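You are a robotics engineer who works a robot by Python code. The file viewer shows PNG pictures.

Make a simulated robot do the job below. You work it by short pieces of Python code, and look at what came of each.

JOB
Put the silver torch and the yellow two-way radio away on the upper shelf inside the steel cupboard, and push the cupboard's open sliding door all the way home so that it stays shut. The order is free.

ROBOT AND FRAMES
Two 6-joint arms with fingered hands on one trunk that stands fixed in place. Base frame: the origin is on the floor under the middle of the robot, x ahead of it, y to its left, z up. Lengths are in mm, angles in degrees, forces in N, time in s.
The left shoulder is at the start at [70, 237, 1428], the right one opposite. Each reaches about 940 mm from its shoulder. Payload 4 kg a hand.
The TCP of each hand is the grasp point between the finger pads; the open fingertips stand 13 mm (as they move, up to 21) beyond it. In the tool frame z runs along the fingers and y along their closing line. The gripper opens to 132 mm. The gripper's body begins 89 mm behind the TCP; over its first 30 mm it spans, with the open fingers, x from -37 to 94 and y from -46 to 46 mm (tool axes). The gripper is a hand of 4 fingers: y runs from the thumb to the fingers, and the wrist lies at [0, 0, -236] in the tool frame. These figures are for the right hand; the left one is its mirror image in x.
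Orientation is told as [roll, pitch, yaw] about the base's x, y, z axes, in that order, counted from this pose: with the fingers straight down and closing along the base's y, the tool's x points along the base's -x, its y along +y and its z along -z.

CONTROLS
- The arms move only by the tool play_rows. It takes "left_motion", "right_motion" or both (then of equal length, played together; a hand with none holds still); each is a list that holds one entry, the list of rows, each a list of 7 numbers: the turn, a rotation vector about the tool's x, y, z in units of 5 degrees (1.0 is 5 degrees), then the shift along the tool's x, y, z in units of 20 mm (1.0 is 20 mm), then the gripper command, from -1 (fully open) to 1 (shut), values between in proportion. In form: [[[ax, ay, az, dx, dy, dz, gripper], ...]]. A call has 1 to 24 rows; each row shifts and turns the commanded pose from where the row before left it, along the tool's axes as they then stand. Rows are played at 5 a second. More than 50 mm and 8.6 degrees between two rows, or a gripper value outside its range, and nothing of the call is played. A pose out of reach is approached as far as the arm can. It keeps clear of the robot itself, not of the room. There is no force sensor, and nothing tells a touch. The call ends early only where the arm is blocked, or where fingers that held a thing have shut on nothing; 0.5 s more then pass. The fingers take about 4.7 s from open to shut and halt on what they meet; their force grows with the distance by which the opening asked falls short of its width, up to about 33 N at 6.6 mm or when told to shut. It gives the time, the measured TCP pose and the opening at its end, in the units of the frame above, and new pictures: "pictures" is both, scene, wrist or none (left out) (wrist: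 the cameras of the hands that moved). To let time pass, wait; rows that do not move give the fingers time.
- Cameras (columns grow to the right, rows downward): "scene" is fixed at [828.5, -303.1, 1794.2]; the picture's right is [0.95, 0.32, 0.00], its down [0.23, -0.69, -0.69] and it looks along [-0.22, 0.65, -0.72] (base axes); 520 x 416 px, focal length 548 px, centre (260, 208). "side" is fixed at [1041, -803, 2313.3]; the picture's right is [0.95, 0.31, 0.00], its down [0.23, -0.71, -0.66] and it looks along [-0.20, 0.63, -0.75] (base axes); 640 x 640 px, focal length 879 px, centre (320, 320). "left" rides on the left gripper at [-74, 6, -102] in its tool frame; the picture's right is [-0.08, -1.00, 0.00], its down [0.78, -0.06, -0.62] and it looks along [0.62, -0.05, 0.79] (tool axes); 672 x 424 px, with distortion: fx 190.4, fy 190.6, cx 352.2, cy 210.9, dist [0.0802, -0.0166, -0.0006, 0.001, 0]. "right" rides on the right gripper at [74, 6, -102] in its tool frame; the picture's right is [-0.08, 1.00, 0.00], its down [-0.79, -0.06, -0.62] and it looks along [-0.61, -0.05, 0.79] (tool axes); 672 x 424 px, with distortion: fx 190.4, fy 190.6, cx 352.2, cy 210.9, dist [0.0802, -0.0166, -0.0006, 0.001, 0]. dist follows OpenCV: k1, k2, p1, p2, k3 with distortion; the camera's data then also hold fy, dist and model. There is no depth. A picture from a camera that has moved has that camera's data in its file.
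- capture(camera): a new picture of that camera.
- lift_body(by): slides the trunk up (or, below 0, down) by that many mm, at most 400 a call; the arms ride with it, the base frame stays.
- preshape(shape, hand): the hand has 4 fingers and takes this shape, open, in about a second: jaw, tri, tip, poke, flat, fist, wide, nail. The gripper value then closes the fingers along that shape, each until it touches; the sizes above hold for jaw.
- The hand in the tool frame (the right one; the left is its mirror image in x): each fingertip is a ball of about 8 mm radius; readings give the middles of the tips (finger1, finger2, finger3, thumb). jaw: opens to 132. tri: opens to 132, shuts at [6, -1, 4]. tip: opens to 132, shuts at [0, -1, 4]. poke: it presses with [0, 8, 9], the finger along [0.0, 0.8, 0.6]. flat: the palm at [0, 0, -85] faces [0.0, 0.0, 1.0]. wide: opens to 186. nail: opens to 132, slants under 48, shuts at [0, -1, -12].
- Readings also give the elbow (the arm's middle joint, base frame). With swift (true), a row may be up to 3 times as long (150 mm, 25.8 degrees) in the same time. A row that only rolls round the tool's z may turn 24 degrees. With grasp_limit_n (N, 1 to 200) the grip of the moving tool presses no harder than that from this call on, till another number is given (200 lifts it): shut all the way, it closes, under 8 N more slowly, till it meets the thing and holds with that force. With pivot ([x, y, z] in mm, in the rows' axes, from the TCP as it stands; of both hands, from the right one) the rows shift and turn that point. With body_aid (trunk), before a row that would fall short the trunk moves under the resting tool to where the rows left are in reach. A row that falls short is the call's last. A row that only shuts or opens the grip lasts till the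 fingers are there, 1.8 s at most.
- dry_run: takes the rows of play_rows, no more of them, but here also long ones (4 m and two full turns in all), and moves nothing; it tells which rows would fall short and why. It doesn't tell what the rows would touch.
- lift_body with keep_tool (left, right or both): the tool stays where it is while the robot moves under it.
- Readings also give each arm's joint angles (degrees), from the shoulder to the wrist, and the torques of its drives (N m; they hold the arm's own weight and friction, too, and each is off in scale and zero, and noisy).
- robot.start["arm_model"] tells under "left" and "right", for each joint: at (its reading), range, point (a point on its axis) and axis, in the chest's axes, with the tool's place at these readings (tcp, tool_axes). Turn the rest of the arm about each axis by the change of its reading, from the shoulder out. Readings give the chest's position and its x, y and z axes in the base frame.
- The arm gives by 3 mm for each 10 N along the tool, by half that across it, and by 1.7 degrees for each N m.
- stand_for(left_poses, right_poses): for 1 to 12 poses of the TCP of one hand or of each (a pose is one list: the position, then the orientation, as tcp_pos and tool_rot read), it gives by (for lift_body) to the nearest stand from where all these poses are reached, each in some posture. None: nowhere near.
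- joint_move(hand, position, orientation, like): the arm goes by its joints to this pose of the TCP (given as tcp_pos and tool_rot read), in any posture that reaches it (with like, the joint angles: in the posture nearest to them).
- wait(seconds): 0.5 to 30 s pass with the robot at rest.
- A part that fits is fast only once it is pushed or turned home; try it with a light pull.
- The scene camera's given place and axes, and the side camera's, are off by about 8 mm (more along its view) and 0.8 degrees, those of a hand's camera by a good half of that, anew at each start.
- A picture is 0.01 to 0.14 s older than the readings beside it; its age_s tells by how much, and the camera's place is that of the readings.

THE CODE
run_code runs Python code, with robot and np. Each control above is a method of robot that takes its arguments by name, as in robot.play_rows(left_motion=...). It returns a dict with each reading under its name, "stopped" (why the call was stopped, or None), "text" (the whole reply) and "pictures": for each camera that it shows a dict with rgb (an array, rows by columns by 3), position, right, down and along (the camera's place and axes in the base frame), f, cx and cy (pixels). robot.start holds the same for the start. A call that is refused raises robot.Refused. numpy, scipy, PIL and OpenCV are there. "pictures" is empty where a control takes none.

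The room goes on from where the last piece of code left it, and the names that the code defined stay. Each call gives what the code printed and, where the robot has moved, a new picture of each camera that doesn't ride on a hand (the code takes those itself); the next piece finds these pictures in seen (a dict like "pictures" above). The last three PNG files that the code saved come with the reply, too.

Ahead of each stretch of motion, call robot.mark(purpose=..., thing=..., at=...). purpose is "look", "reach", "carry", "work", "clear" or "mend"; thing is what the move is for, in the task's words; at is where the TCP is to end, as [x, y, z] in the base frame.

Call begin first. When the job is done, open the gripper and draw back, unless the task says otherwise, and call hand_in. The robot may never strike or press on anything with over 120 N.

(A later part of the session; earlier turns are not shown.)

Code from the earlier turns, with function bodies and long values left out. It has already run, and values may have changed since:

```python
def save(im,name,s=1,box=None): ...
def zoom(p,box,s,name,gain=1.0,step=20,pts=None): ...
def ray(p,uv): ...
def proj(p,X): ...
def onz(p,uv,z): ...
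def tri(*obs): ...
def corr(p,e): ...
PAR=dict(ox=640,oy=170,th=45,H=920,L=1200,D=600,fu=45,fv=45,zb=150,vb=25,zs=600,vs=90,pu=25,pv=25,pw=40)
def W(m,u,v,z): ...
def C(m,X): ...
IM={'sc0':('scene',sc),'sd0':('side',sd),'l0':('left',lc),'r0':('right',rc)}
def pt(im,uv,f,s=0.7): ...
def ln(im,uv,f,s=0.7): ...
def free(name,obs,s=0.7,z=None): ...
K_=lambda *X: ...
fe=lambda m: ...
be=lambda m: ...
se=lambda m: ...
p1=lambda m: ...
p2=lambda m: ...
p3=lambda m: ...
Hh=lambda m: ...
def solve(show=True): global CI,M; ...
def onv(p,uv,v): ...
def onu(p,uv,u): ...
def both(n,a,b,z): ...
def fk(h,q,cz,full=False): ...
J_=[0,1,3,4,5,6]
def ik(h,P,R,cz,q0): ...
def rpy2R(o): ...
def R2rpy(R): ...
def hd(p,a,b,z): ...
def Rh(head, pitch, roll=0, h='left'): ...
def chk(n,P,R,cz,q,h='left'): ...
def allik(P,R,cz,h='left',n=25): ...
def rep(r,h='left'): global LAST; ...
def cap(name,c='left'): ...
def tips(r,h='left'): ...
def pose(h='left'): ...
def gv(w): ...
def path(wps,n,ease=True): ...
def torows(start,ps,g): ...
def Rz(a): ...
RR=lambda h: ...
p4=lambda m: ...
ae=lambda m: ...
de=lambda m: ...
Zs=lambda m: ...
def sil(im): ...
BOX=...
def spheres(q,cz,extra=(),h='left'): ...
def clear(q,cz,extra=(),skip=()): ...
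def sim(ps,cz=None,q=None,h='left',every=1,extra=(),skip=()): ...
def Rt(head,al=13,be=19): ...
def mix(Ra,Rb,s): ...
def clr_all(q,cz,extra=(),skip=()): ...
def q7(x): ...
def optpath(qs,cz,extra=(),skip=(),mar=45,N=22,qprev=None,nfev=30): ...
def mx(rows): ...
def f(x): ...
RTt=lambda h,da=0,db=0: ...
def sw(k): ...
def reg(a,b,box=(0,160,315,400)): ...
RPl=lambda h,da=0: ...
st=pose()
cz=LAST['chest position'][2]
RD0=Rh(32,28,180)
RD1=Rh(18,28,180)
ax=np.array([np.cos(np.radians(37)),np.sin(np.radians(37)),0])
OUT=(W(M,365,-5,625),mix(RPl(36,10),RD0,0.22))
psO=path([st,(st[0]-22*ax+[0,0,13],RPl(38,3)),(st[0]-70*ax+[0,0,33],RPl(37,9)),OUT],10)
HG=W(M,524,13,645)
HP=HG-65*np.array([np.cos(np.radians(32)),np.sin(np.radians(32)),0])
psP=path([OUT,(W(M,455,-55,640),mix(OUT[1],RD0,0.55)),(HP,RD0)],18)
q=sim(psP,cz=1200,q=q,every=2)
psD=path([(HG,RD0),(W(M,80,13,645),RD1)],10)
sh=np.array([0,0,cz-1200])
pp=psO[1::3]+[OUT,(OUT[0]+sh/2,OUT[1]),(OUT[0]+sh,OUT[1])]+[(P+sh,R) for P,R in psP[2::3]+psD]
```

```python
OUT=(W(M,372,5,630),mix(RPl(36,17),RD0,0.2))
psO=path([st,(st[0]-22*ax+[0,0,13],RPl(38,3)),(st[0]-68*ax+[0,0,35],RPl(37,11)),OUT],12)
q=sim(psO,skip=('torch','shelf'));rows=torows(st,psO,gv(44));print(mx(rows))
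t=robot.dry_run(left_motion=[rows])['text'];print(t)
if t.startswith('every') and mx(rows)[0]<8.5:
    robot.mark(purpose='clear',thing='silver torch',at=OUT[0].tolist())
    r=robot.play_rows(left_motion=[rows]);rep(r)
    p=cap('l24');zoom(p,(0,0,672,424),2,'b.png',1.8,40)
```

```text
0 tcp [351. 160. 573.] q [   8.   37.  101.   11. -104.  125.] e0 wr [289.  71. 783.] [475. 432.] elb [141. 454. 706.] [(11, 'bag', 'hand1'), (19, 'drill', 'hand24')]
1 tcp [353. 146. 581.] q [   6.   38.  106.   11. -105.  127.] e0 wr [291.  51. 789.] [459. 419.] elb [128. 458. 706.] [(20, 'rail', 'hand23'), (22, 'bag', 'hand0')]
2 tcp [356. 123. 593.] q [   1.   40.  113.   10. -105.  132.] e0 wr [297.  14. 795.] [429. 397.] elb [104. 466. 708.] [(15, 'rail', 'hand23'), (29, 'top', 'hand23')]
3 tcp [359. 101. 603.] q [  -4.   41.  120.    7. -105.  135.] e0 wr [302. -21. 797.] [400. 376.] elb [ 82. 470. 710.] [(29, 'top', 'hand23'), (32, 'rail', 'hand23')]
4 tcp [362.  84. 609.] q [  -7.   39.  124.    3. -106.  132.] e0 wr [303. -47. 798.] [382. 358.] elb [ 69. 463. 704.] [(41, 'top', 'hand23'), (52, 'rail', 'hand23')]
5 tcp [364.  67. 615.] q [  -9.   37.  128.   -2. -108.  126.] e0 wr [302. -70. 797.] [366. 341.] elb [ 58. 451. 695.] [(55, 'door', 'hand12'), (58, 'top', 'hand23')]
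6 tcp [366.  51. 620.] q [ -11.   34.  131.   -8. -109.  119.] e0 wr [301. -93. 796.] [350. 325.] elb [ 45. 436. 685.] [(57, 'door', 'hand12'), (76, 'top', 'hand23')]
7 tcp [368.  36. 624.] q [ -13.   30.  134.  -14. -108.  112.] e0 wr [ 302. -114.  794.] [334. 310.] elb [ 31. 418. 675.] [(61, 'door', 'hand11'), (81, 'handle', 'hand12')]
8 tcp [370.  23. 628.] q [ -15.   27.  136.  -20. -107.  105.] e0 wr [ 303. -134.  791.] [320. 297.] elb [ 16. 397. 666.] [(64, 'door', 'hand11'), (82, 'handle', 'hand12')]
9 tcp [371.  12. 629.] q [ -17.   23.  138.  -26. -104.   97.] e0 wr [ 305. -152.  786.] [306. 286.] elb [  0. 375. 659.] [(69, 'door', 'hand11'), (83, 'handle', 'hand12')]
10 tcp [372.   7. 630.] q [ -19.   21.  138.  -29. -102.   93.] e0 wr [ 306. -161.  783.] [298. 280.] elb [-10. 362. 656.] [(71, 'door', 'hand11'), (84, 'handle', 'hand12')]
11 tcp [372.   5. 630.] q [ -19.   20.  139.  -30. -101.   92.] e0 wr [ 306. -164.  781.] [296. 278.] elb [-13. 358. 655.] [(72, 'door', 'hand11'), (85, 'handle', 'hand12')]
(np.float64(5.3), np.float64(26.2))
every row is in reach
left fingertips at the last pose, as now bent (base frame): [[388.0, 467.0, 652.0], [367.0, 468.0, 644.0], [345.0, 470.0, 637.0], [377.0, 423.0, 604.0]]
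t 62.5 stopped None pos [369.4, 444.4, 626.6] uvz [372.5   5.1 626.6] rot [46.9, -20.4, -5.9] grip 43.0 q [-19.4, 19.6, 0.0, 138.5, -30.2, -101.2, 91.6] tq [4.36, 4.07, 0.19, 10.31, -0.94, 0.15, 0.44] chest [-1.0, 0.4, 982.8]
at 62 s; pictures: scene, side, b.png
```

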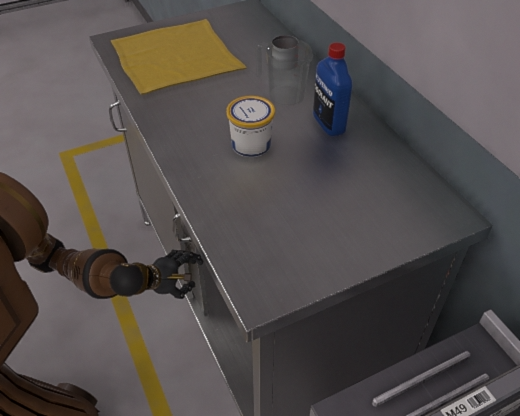

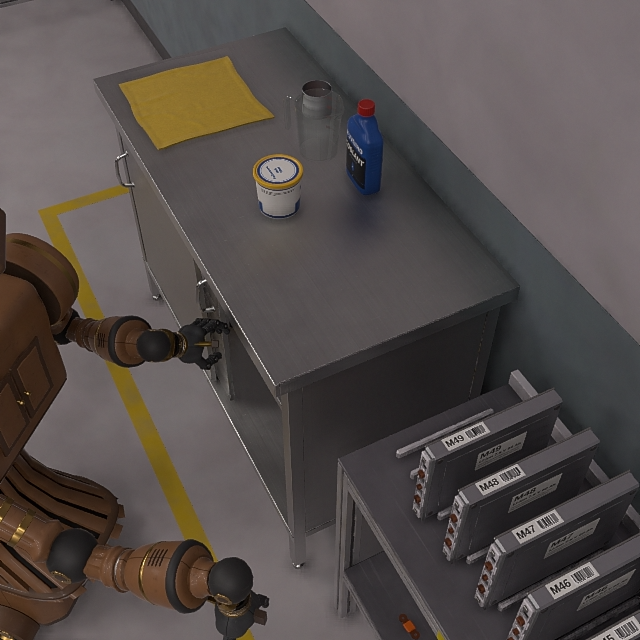

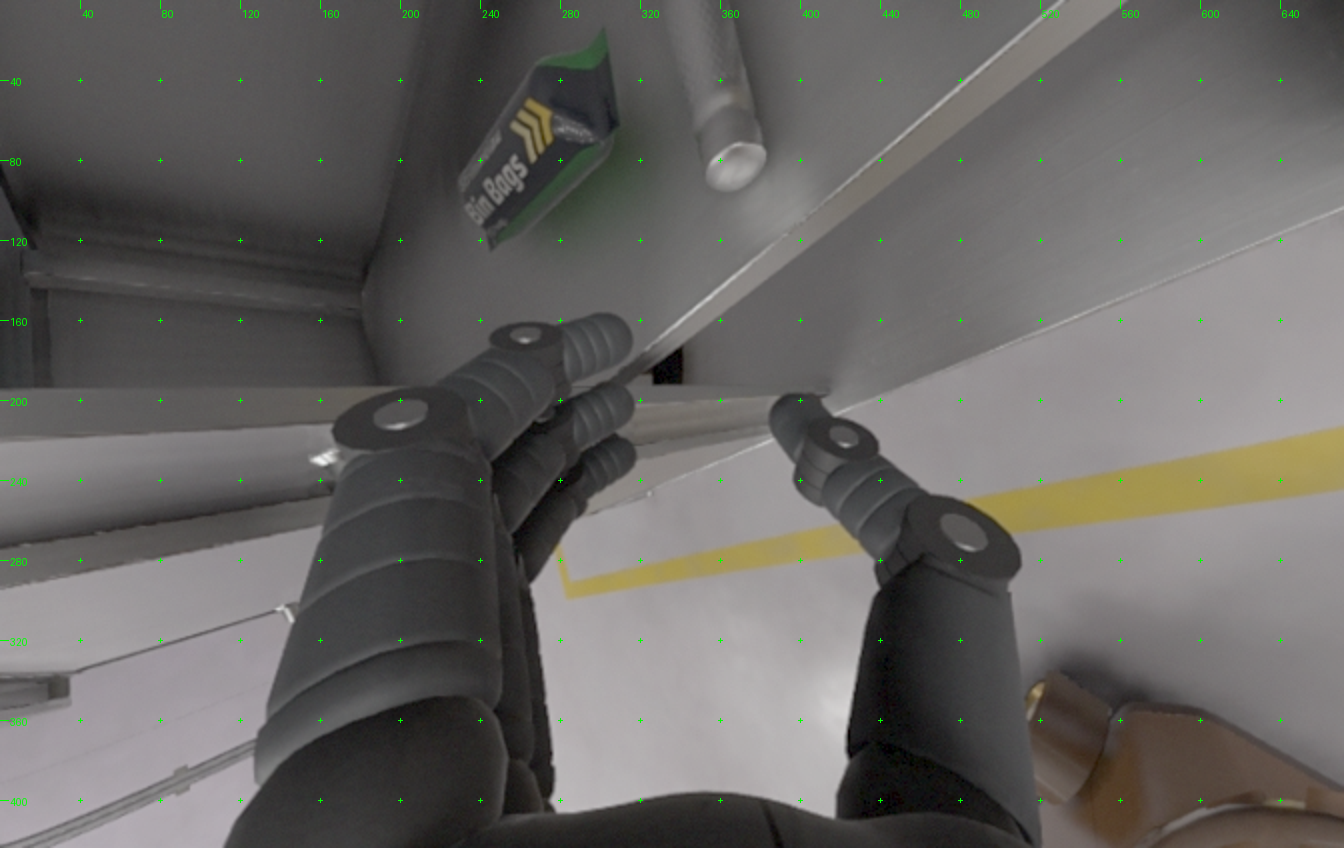

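```python
L=CI['l24'];print('tail',C(M,onz(L,(368,83),560.5)))
for uv in [(5,218.5),(150,212.5),(340,200.5)]: ln('l24',uv,de,1)
solve(False);L=CI['l24'];print(M['du'],M['dv'],'mount',onv(L,(162,227),M['dv']),'outer edge',onv(L,(60,285),31))
robot.mark(purpose='reach',thing="cupboard's open sliding door",at=HG.tolist())
r=robot.lift_body(by=220,keep_tool='left');rep(r)
st=pose();psP=path([st,(W(M,455,-52,640),mix(st[1],RD0,0.55)),(HP,RD0)],21);sim(psP,every=4);rows=torows(st,psP,gv(44));print(mx(rows))
t=robot.dry_run(left_motion=[rows])['text'];print(t)
if r['stopped'] is None and t.startswith('every') and mx(rows)[0]<8.55:
    r=robot.play_rows(left_motion=[rows]);rep(r)
p=cap('l25');zoom(p,(0,0,672,424),2,'b.png',1.5,40)
```

```text
tail [359.7 122.3 560.5]
485.2410644711732 53.265940483262874 mount [525.8  53.3 695.9] outer edge [582.6  31.  750.9]
t 66.2 stopped None pos [369.6, 444.7, 626.3] uvz [372.6   5.4 626.3] rot [46.9, -20.4, -5.9] grip 43.0 q [-22.4, 7.7, 0.0, 103.7, -43.1, -67.5, 109.4] tq [4.03, 1.53, 0.43, 10.61, -0.89, -0.12, 0.54] chest [1.8, -0.8, 1203.2]
0 tcp [374.   4. 627.] q [-23.   8. 103. -44. -67. 109.] e0 wr [ 308. -167.  777.] [293. 278.] elb [-39. 284. 864.] [(71, 'door', 'hand11'), (84, 'handle', 'hand12')]
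4 tcp [403. -21. 632.] q [-30.   7. 105. -55. -60.  92.] e0 wr [ 343. -211.  759.] [237. 271.] elb [-84. 278. 881.] [(69, 'door', 'hand10'), (72, 'handle', 'hand11')]
8 tcp [436. -42. 638.] q [-39.   9. 106. -66. -52.  77.] e0 wr [ 397. -249.  745.] [172. 282.] elb [-129.  292.  909.] [(61, 'handle', 'hand10'), (71, 'door', 'hand10')]
12 tcp [468. -56. 641.] q [-47.  15. 106. -74. -46.  64.] e0 wr [ 461. -272.  739.] [111. 312.] elb [-163.  328.  945.] [(58, 'handle', 'hand10'), (80, 'door', 'hand10')]
16 tcp [508. -57. 644.] q [-55.  26. 105. -78. -41.  52.] e0 wr [ 535. -269.  745.] [ 61. 366.] elb [-176.  391.  991.] [(48, 'handle', 'hand10'), (82, 'door2', 'hand15')]
20 tcp [538. -50. 645.] q [-60.  35. 104. -80. -39.  43.] e0 wr [ 585. -254.  756.] [ 36. 412.] elb [-170.  441. 1029.] [(42, 'handle', 'hand10'), (61, 'door2', 'hand15')]
(np.float64(7.4), np.float64(11.1))
every row is in reach
left fingertips at the last pose, as now bent (base frame): [[225.0, 493.0, 623.0], [234.0, 499.0, 644.0], [243.0, 505.0, 664.0], [200.0, 551.0, 644.0]]
t 70.8 stopped None pos [213.9, 521.8, 647.5] uvz [537.1 -50.6 647.5] rot [0.1, 62.2, -147.7] grip 43.0 q [-60.2, 34.8, 0.0, 104.3, -79.1, -39.4, 42.6] tq [-6.06, 4.91, 0.39, 7.66, -0.46, -1.02, 0.48] chest [1.8, -0.8, 1203.1]
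at 71 s; pictures: scene, side, b.png
```

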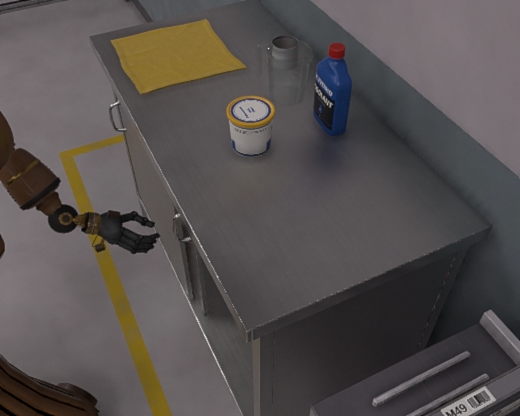

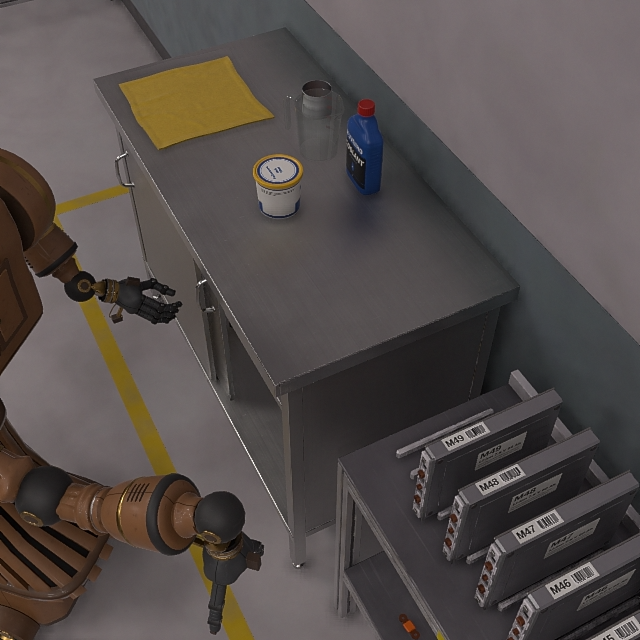

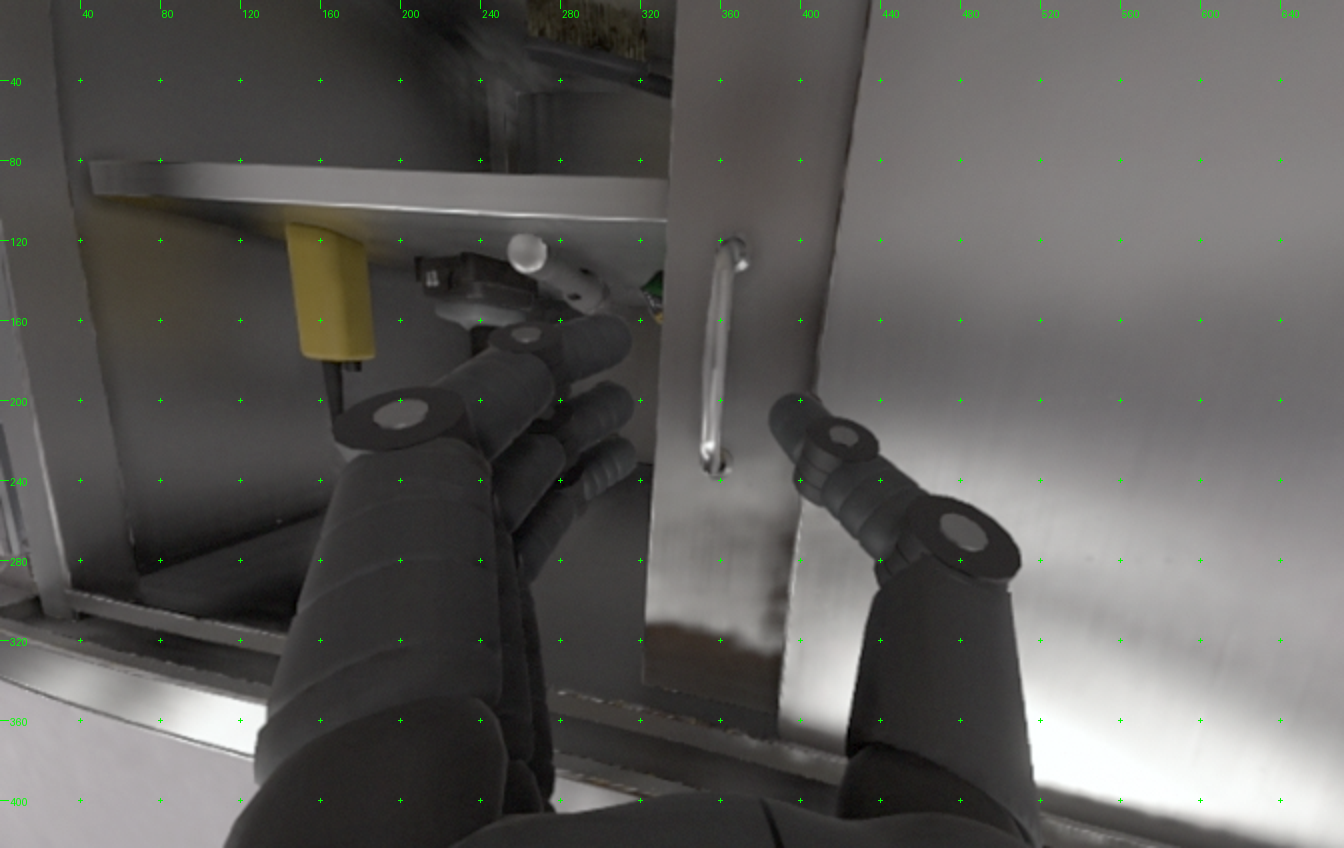

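```python
for uv in [(337.3,10),(331.5,150),(323,300)]: ln('l25',uv,de,1)
PAR.update(hu=524,hv=16,ou=580,ov=31)
he=lambda m:(W(m,m['hu'],m['hv'],0),W(m,m['hu'],m['hv'],900))
for i,uv in [('l25',(360,145)),('l25',(356,205)),('sc0',(173.8,224)),('sc0',(175.8,234)),('sd0',(197.5,289)),('sd0',(199.5,303))]: ln(i,uv,he,0.8)
oe=lambda m:(W(m,m['ou'],m['ov'],0),W(m,m['ou'],m['ov'],900))
for i,uv in [('l25',(433,10)),('l25',(412,160)),('l25',(391,340)),('l24',(5,294)),('l24',(150,267))]: ln(i,uv,oe,1)
free('hb',[('l25',(367,127)),('sc0',(189.5,239)),('sd0',(213.7,308.5))],1)
free('ht',[('l25',(359.5,231.5)),('l24',(162,227))],1.5)
for uv in [(130,100.5),(240,106.5),(330,109.5)]: ln('l25',uv,se,1)
solve()
L=CI['l25'];print('post',[onv(L,uv,M['pv']) for uv in [(3,120),(16.5,200),(34,295)]],[onv(L,uv,M['pv']+M['pw']) for uv in [(29,40),(45,150),(66,280)]])
zoom(IM['l25'][1],(0,60,400,360),3,'b.png',1.8,20)
```

```text
{'scene': [-0.37, -0.55, -0.2, -4.92, 3.5, -15.6], 'side': [-0.55, -0.02, 0.09, -0.15, 2.45, 8.6], 'left': [-0.13, 0.25, -0.29, 0.23, -3.77, 3.98], 'right': [-0.11, -0.19, 0.22, 0.46, 2.02, 8.99]}
ox=628.2±1.0, oy=176.6±0.8, th=44.9±0.1, H=898.6±0.8, L=1197.3±2.4, D=594.4±1.6, fu=25.8±2.8, fv=43.6±2.8, zb=195.5±5.5, vb=25.0±1.0, zs=545.0±1.0, vs=86.8±1.4, pu=12.0±1.2, pv=30.5±0.7, pw=34.4±0.4, za=857.4±0.9, du=489.0±1.3, dv=56.0±0.8, hu=529.5±1.3, hv=17.8±1.3, ou=578.7±1.3, ov=32.0±1.1
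cart [770.6 150.2 734.8] uvz [-119.2   82.2  734.8]
lid [453.3 694.6 995.9] uvz [490.4 241.6 995.9]
c1 [ 325.2 1012.3  900.6] uvz [806.  375.  900.6]
c2 [ 90.2 792.3 900.6] uvz [815.8  53.3 900.6]
c3 [-135.9 1021.7  900.6] uvz [1137.9   55.   900.6]
ant [ 577.7  633.4 1084.2] uvz [ 359.2  286.5 1084.2]
cap [ 621.1  828.9 1126.6] uvz [ 467.1  455.3 1126.6]
antb [ 578.5  634.3 1015.4] uvz [ 359.3  287.8 1015.4]
tail [701.2 661.7 915. ] uvz [292.1 394.  915. ]
sw [781.2 630.2 936. ] uvz [213.4 428.4 936. ]
head [847.  589.  925.9] uvz [137.8 446.1 925.9]
dr1 [596.6 489.5 546. ] uvz [244.  198.4 546. ]
dr2 [621.6 553.9 546. ] uvz [272.  261.5 546. ]
dr3 [613.2 485.1 547. ] uvz [229.1 207.  547. ]
hb [292.9 590.4 570.4] uvz [529.8  54.4 570.4]
ht [293.1 593.3 694.6] uvz [531.7  56.6 694.6]
rms 0.637649133931065
bad pt ('l2', array([386., 282.])) [-0.2 -2.5]
bad pt ('l25', array([359.5, 231.5])) [0.1 2.9]
post [array([ 52.7,  30.5, 590.7]), array([ 49.7,  30.5, 696.5]), array([ 44.1,  30.5, 842.9])] [array([ 49.3,  64.9, 478.2]), array([ 46.6,  64.9, 625.3]), array([ 39.6,  64.9, 837.1])]
at 71 s; pictures: b.png
```

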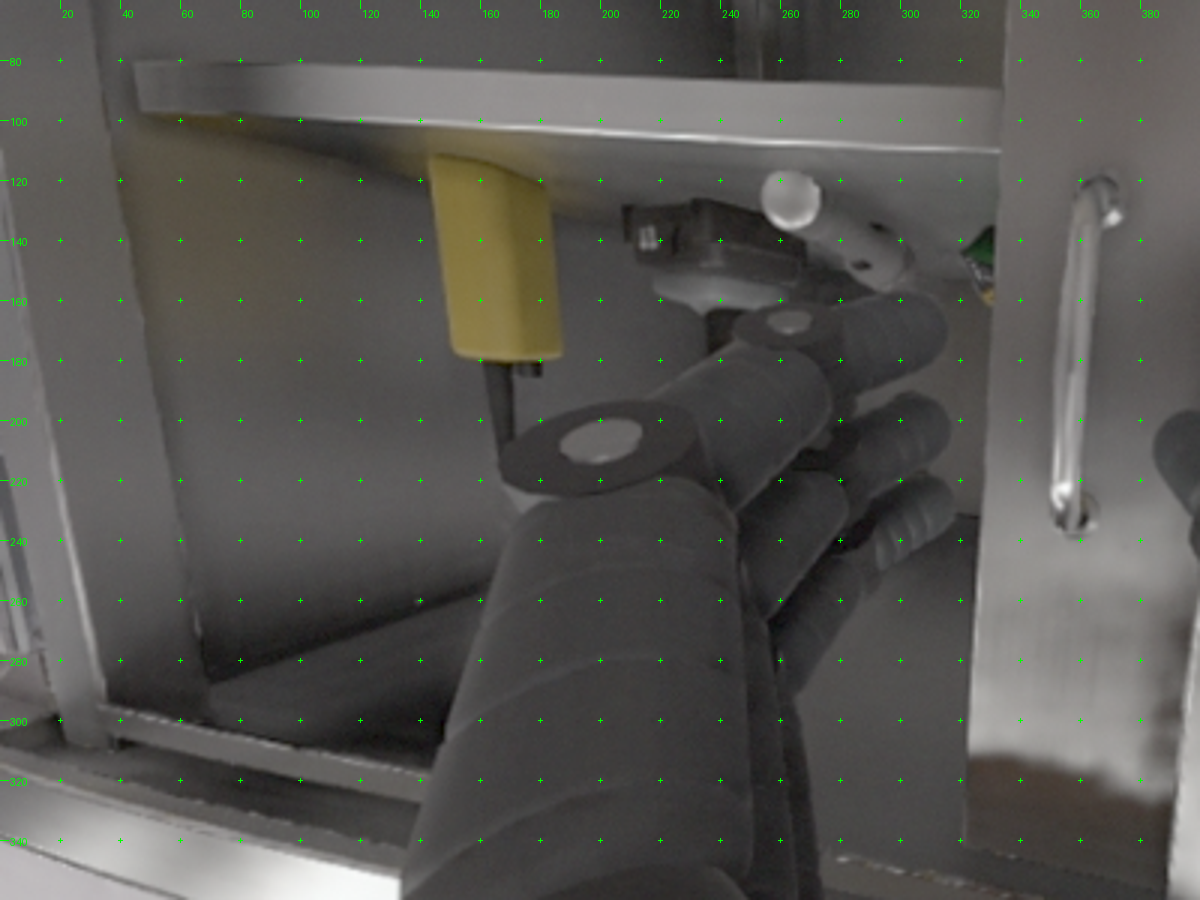

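```python
HG=W(M,530,16.3,636)
robot.mark(purpose='reach',thing="cupboard's open sliding door",at=HG.tolist())
st=pose();ps=path([st,(HG-25*np.array([np.cos(np.radians(36)),np.sin(np.radians(36)),0]),Rh(33,28,180)),(HG,Rh(33,28,180))],7)
rows=torows(st,ps,[gv(40)]+[gv(34)]*6)
r=robot.play_rows(left_motion=[rows]);rep(r);print([C(M,x) for x in tips(r)])
p=cap('l26');zoom(p,(220,60,500,320),4,'a.png',1.5,20,pts=proj(CI['l26'],[W(M,M['hu'],M['hv'],z) for z in (600,636,665)]))
cap('sc26','scene');zoom(IM['sc26'][1],(120,190,220,280),10,'b.png',1.7,10)
```

```text
t 72.6 stopped None pos [265.4, 563.3, 633.3] uvz [530.   15.8 633.3] rot [0.1, 61.6, -147.2] grip 34.0 q [-52.3, 39.2, 0.0, 98.5, -70.9, -36.0, 39.5] tq [-3.05, 6.73, 0.45, 7.04, -0.62, -0.84, 0.43] chest [1.9, -0.6, 1203.1]
[array([507.4,   4.2, 610.5]), array([504.5,  14.2, 630.9]), array([501.8,  25.9, 650.6]), array([554.8,  23.8, 632.2]), array([ 573.9, -187.1,  745.5])]
at 73 s; pictures: scene, side, a.png, b.png
```

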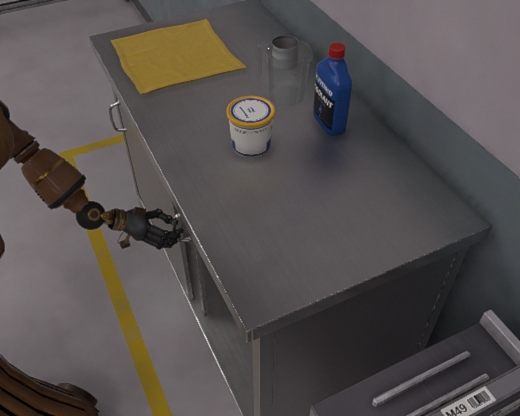

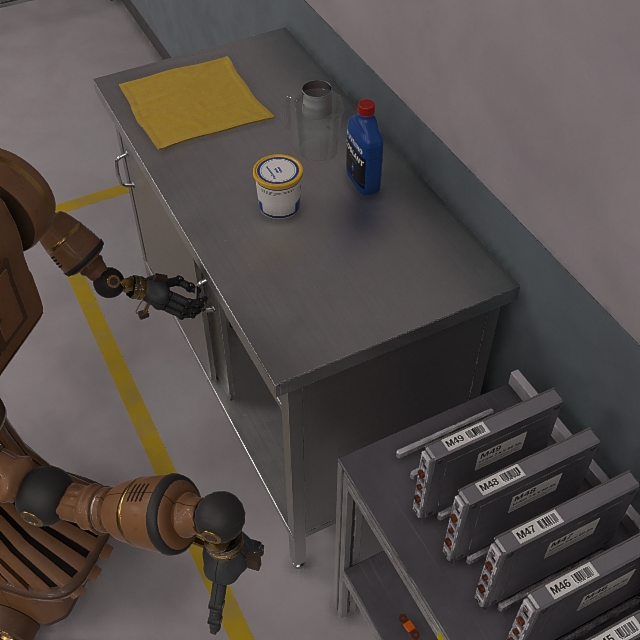

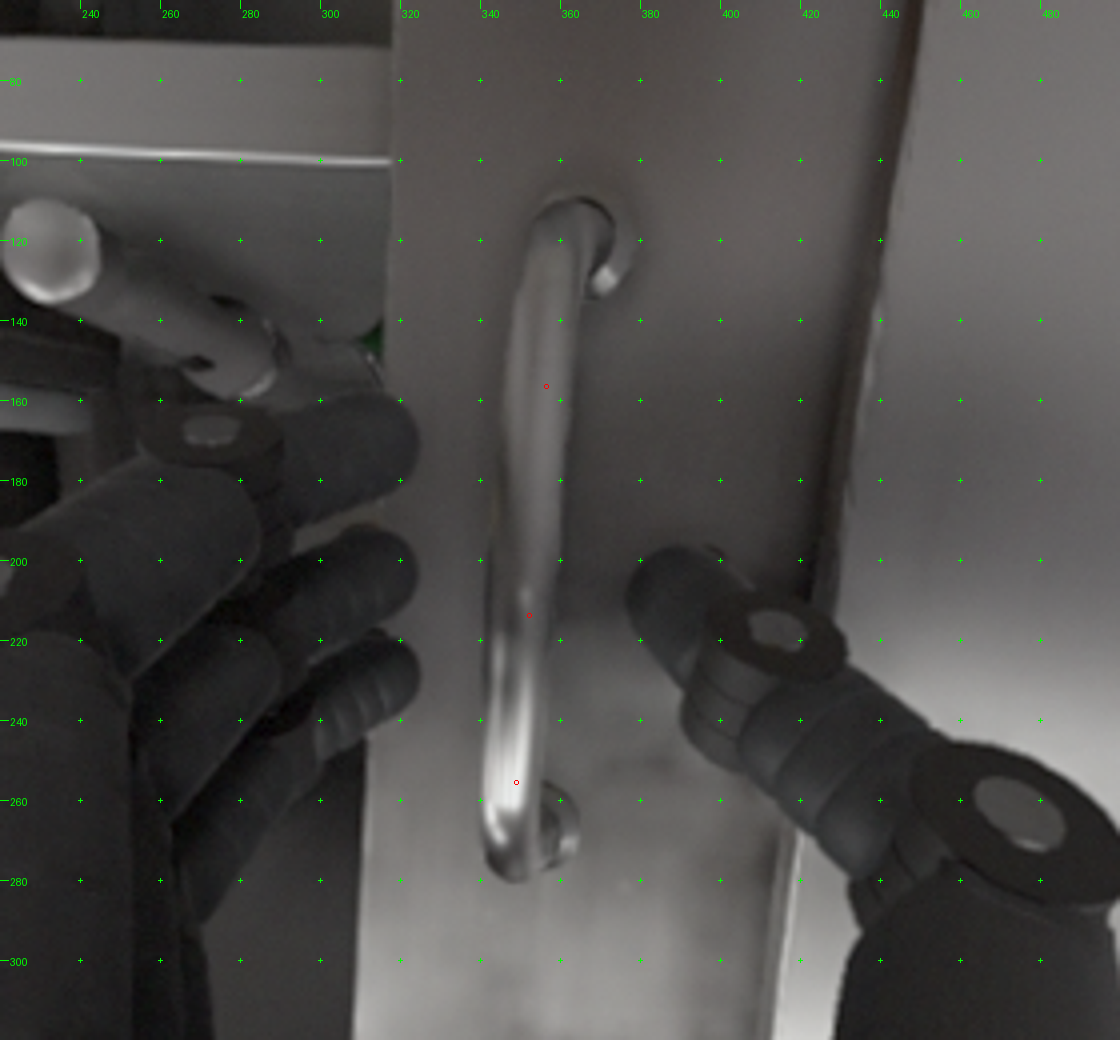

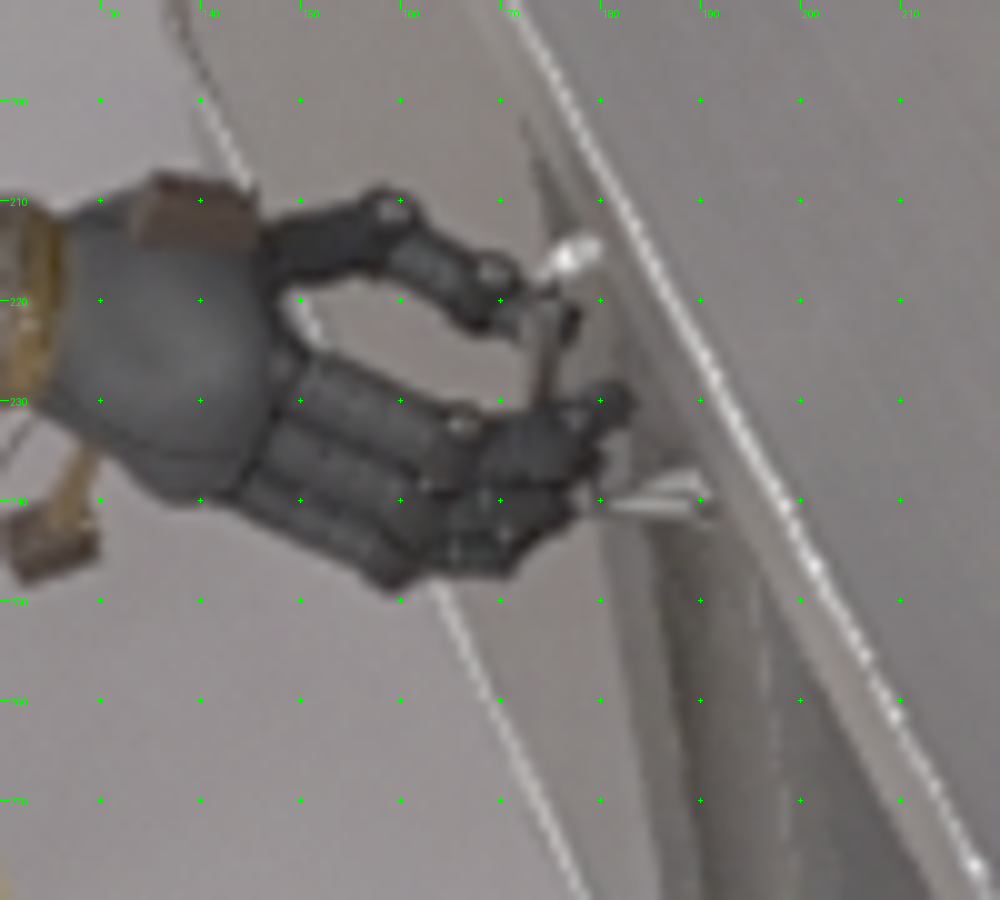

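```python
st=pose();vv=W(M,0,1,0)-W(M,0,0,0);uu=W(M,1,0,0)-W(M,0,0,0)
rows=torows(st,[(st[0]+2*vv-0.7*uu,st[1])]*2,[gv(28),1])
r=robot.play_rows(left_motion=[rows],grasp_limit_n=25);rep(r);print(r['left_fingertips'],[C(M,x) for x in tips(r)])
p=cap('l27');zoom(p,(220,60,500,320),4,'a.png',1.5,20)
cap('sc27','scene');zoom(IM['sc27'][1],(120,190,220,280),10,'b.png',1.7,10)
```

```text
t 75.0 stopped None pos [269.3, 565.1, 635.1] uvz [528.5  19.9 635.1] rot [0.8, 61.4, -146.7] grip 3.6 q [-52.1, 39.6, 0.0, 98.4, -70.3, -35.7, 39.5] tq [-4.64, 6.88, 0.41, 7.83, -0.58, -0.77, 0.35] chest [2.1, -0.5, 1203.1]
[[-22.5, 9.2, 5.0], [0.1, 8.6, 3.0], [22.6, -1.1, 2.6], [-0.5, -11.6, 3.1]] [array([520.7,  11.6, 613. ]), array([519.5,  20.6, 633.8]), array([526.9,  32.9, 653.7]), array([539.3,  24.7, 633.1]), array([ 573.4, -182.4,  748.1])]
at 75 s; pictures: scene, side, a.png, b.png
```

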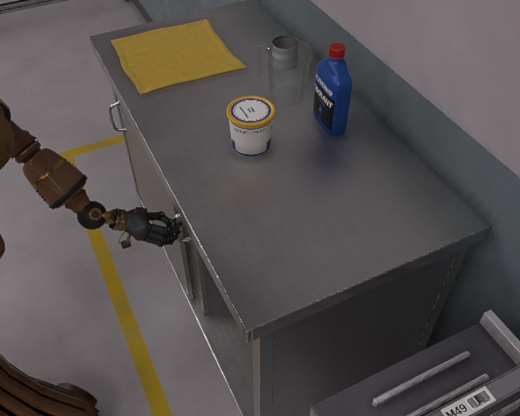

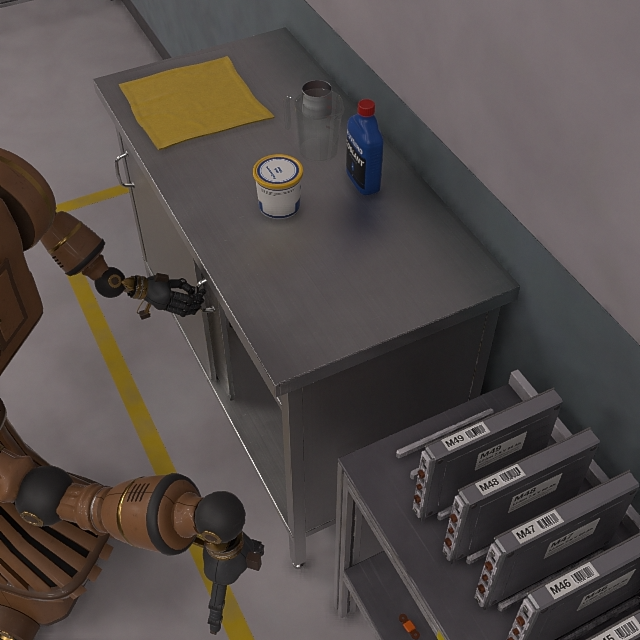

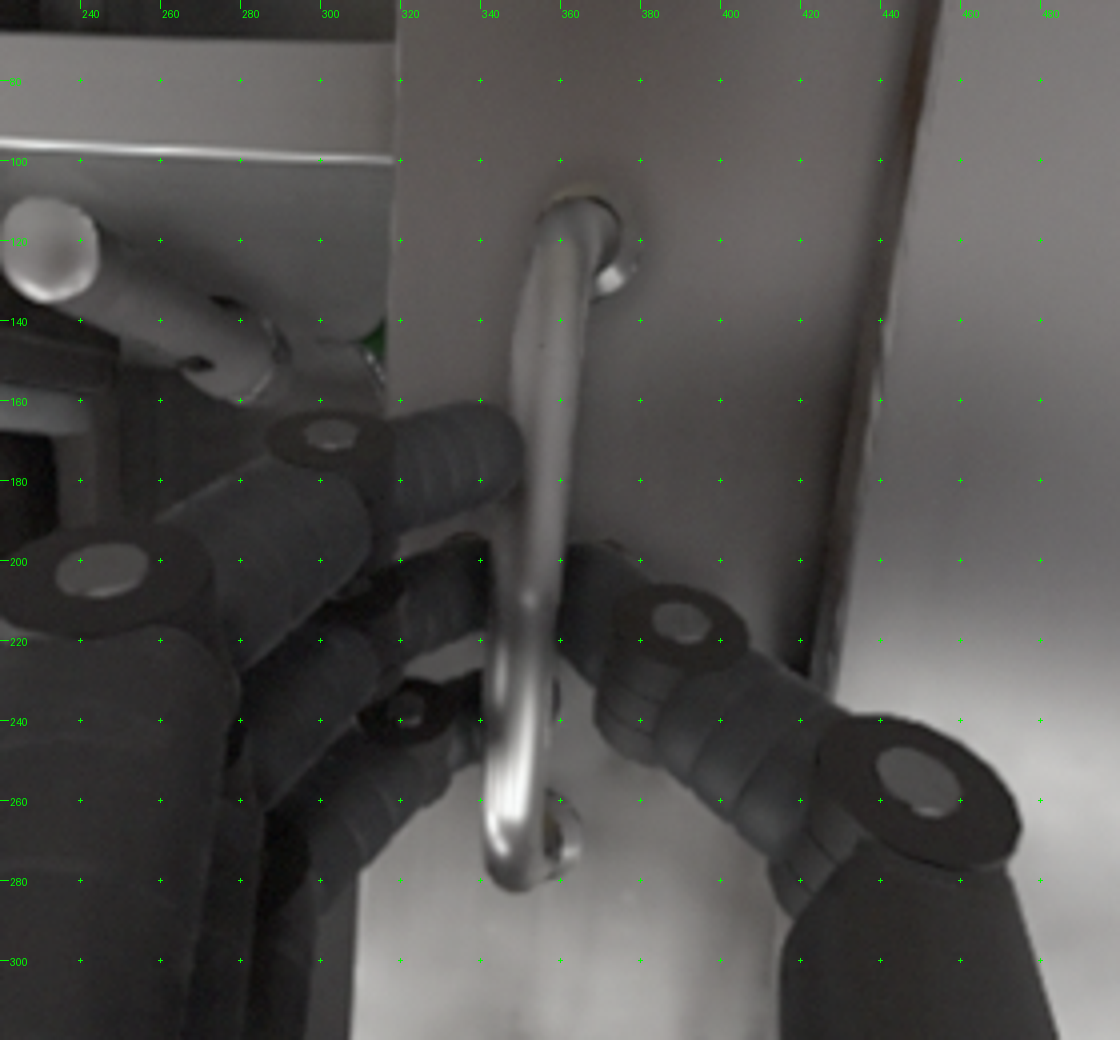

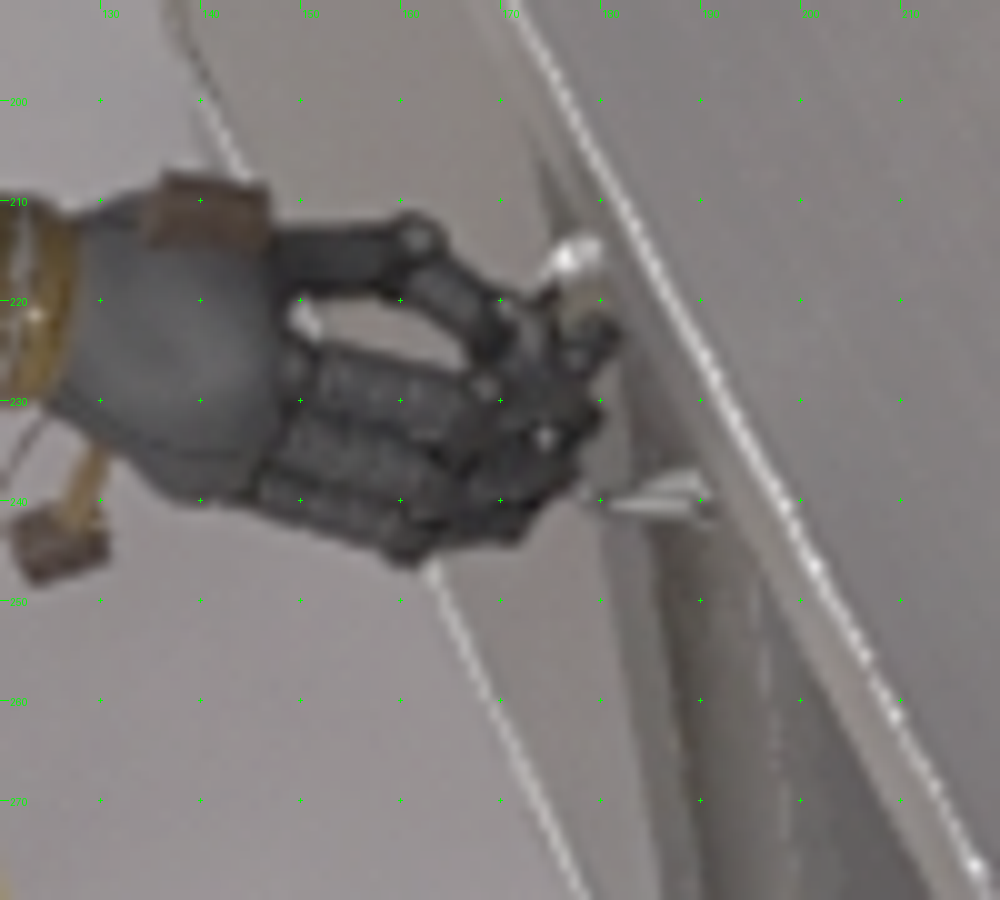

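```python
robot.mark(purpose='work',thing="cupboard's open sliding door",at=W(M,85,19,635).tolist())
st=pose();st=(st[0],mix(st[1],rpy2R([0.1,61.6,-147.2]),0.5))
ps=path([st,(W(M,112,19.5,635),RD1)],24);rows=torows(st,ps,1);print(mx(rows))
t=robot.dry_run(left_motion=[rows])['text'];print(t)
if t.startswith('every'):
    r=robot.play_rows(left_motion=[rows]);rep(r);print(r['left_fingertips'],[C(M,x) for x in tips(r)])
    p=cap('l28');zoom(p,(0,0,672,424),2,'a.png',1.5,40)
```

```text
(np.float64(0.7), np.float64(19.3))
every row is in reach
left fingertips at the last pose, as now bent (base frame): [[559.0, 260.0, 611.0], [569.0, 263.0, 632.0], [574.0, 275.0, 653.0], [562.0, 281.0, 632.0]]
t 80.1 stopped None pos [564.4, 269.9, 632.6] uvz [111.1  20.6 632.6] rot [0.2, 62.2, -161.6] grip 3.7 q [-10.2, -4.6, 0.0, 88.3, -49.3, -23.4, -38.8] tq [7.72, -4.48, 0.28, 11.8, -0.41, 1.03, 0.18] chest [-0.4, 0.2, 1203.0]
[[-22.5, 9.2, 5.0], [-0.2, 7.1, 3.5], [23.1, -2.3, 1.2], [0.4, -10.6, 2.0]] [array([105.6,  11. , 610.4]), array([103.4,  20.1, 630.8]), array([107.9,  32.2, 652.5]), array([119.7,  27.1, 632. ]), array([ 205. , -165.9,  742.7])]
at 80 s; pictures: scene, side, a.png
```

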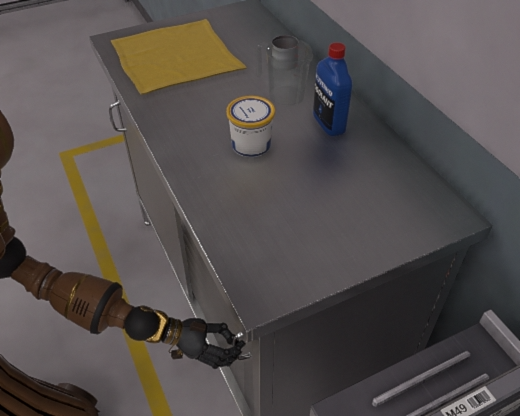

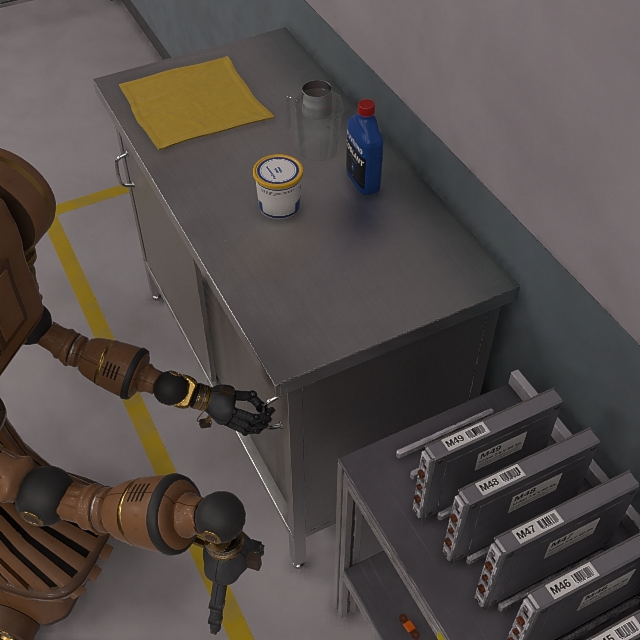

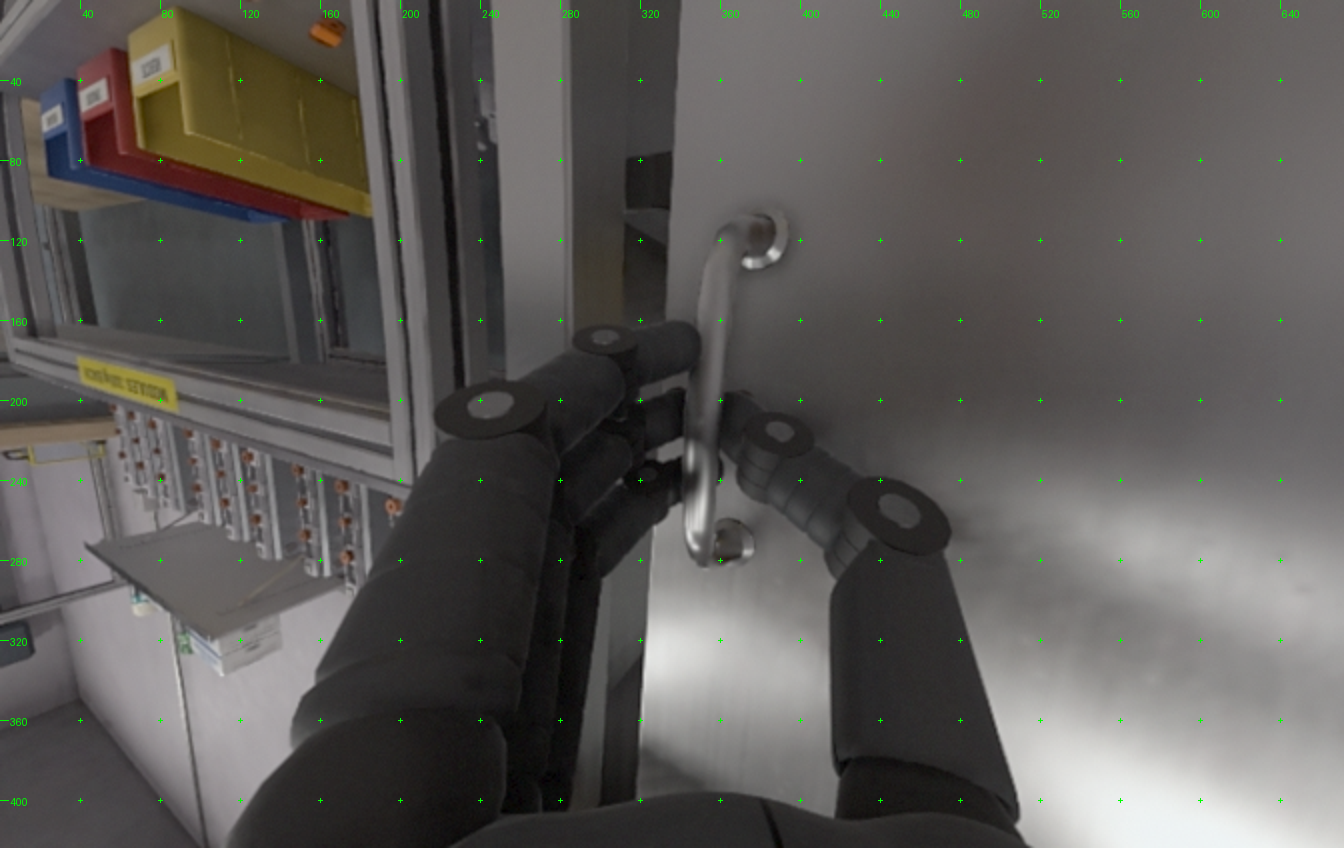

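```python
L=CI['l28'];e_=[onv(L,uv,55.5)[0] for uv in [(339,20),(335,100),(333.3,150)]];p_=[onv(L,uv,M['pv'])[0] for uv in [(285.3,20),(285.3,100)]]+[onv(L,uv,M['pv']+M['pw'])[0] for uv in [(314,20),(312,100)]]
gap=np.mean(e_)-np.mean(p_);print(e_,p_,gap)
st=pose();d=gap+6
ps=[(st[0]-uu*s,st[1]) for s in d*np.array([.12,.3,.48,.63,.75,.85,.93,1])]
rows=torows(st,ps,1);t=robot.dry_run(left_motion=[rows])['text'];print(t)
if t.startswith('every') and 15<gap<35:
    r=robot.play_rows(left_motion=[rows]);rep(r);print(r['left_fingertips'],[C(M,x) for x in tips(r)])
    p=cap('l29');zoom(p,(0,0,672,424),2,'a.png',1.5,40);zoom(p,(250,0,410,170),6,'b.png',1.5,10)
```

```text
[np.float64(76.11296121307443), np.float64(75.92332165795723), np.float64(76.63878922992876)] [np.float64(50.17870226490538), np.float64(49.38934396683028), np.float64(47.59331416468967), np.float64(47.15736397917789)] 27.645342939752666
every row is in reach
left fingertips at the last pose, as now bent (base frame): [[583.0, 236.0, 611.0], [592.0, 241.0, 632.0], [597.0, 252.0, 653.0], [585.0, 256.0, 633.0]]
t 82.0 stopped None pos [584.6, 251.3, 633.1] uvz [ 83.7  21.8 633.1] rot [0.0, 61.9, -161.8] grip 4.2 q [-6.8, -7.1, 0.0, 84.8, -52.1, -23.9, -38.7] tq [10.97, -11.51, 0.38, 11.8, 0.26, 3.29, 0.38] chest [-0.4, 1.7, 1201.6]
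[[-22.9, 7.7, 3.5], [0.1, 4.1, 2.4], [23.3, -5.8, 0.4], [0.0, -11.8, 2.8]] [array([ 80.3,  11.4, 611.3]), array([ 79. ,  21.9, 632.1]), array([ 83.8,  34.5, 653.5]), array([ 93.1,  29.3, 631.8]), array([ 177.2, -164.2,  744.3])]
at 82 s; pictures: scene, side, a.png, b.png
```

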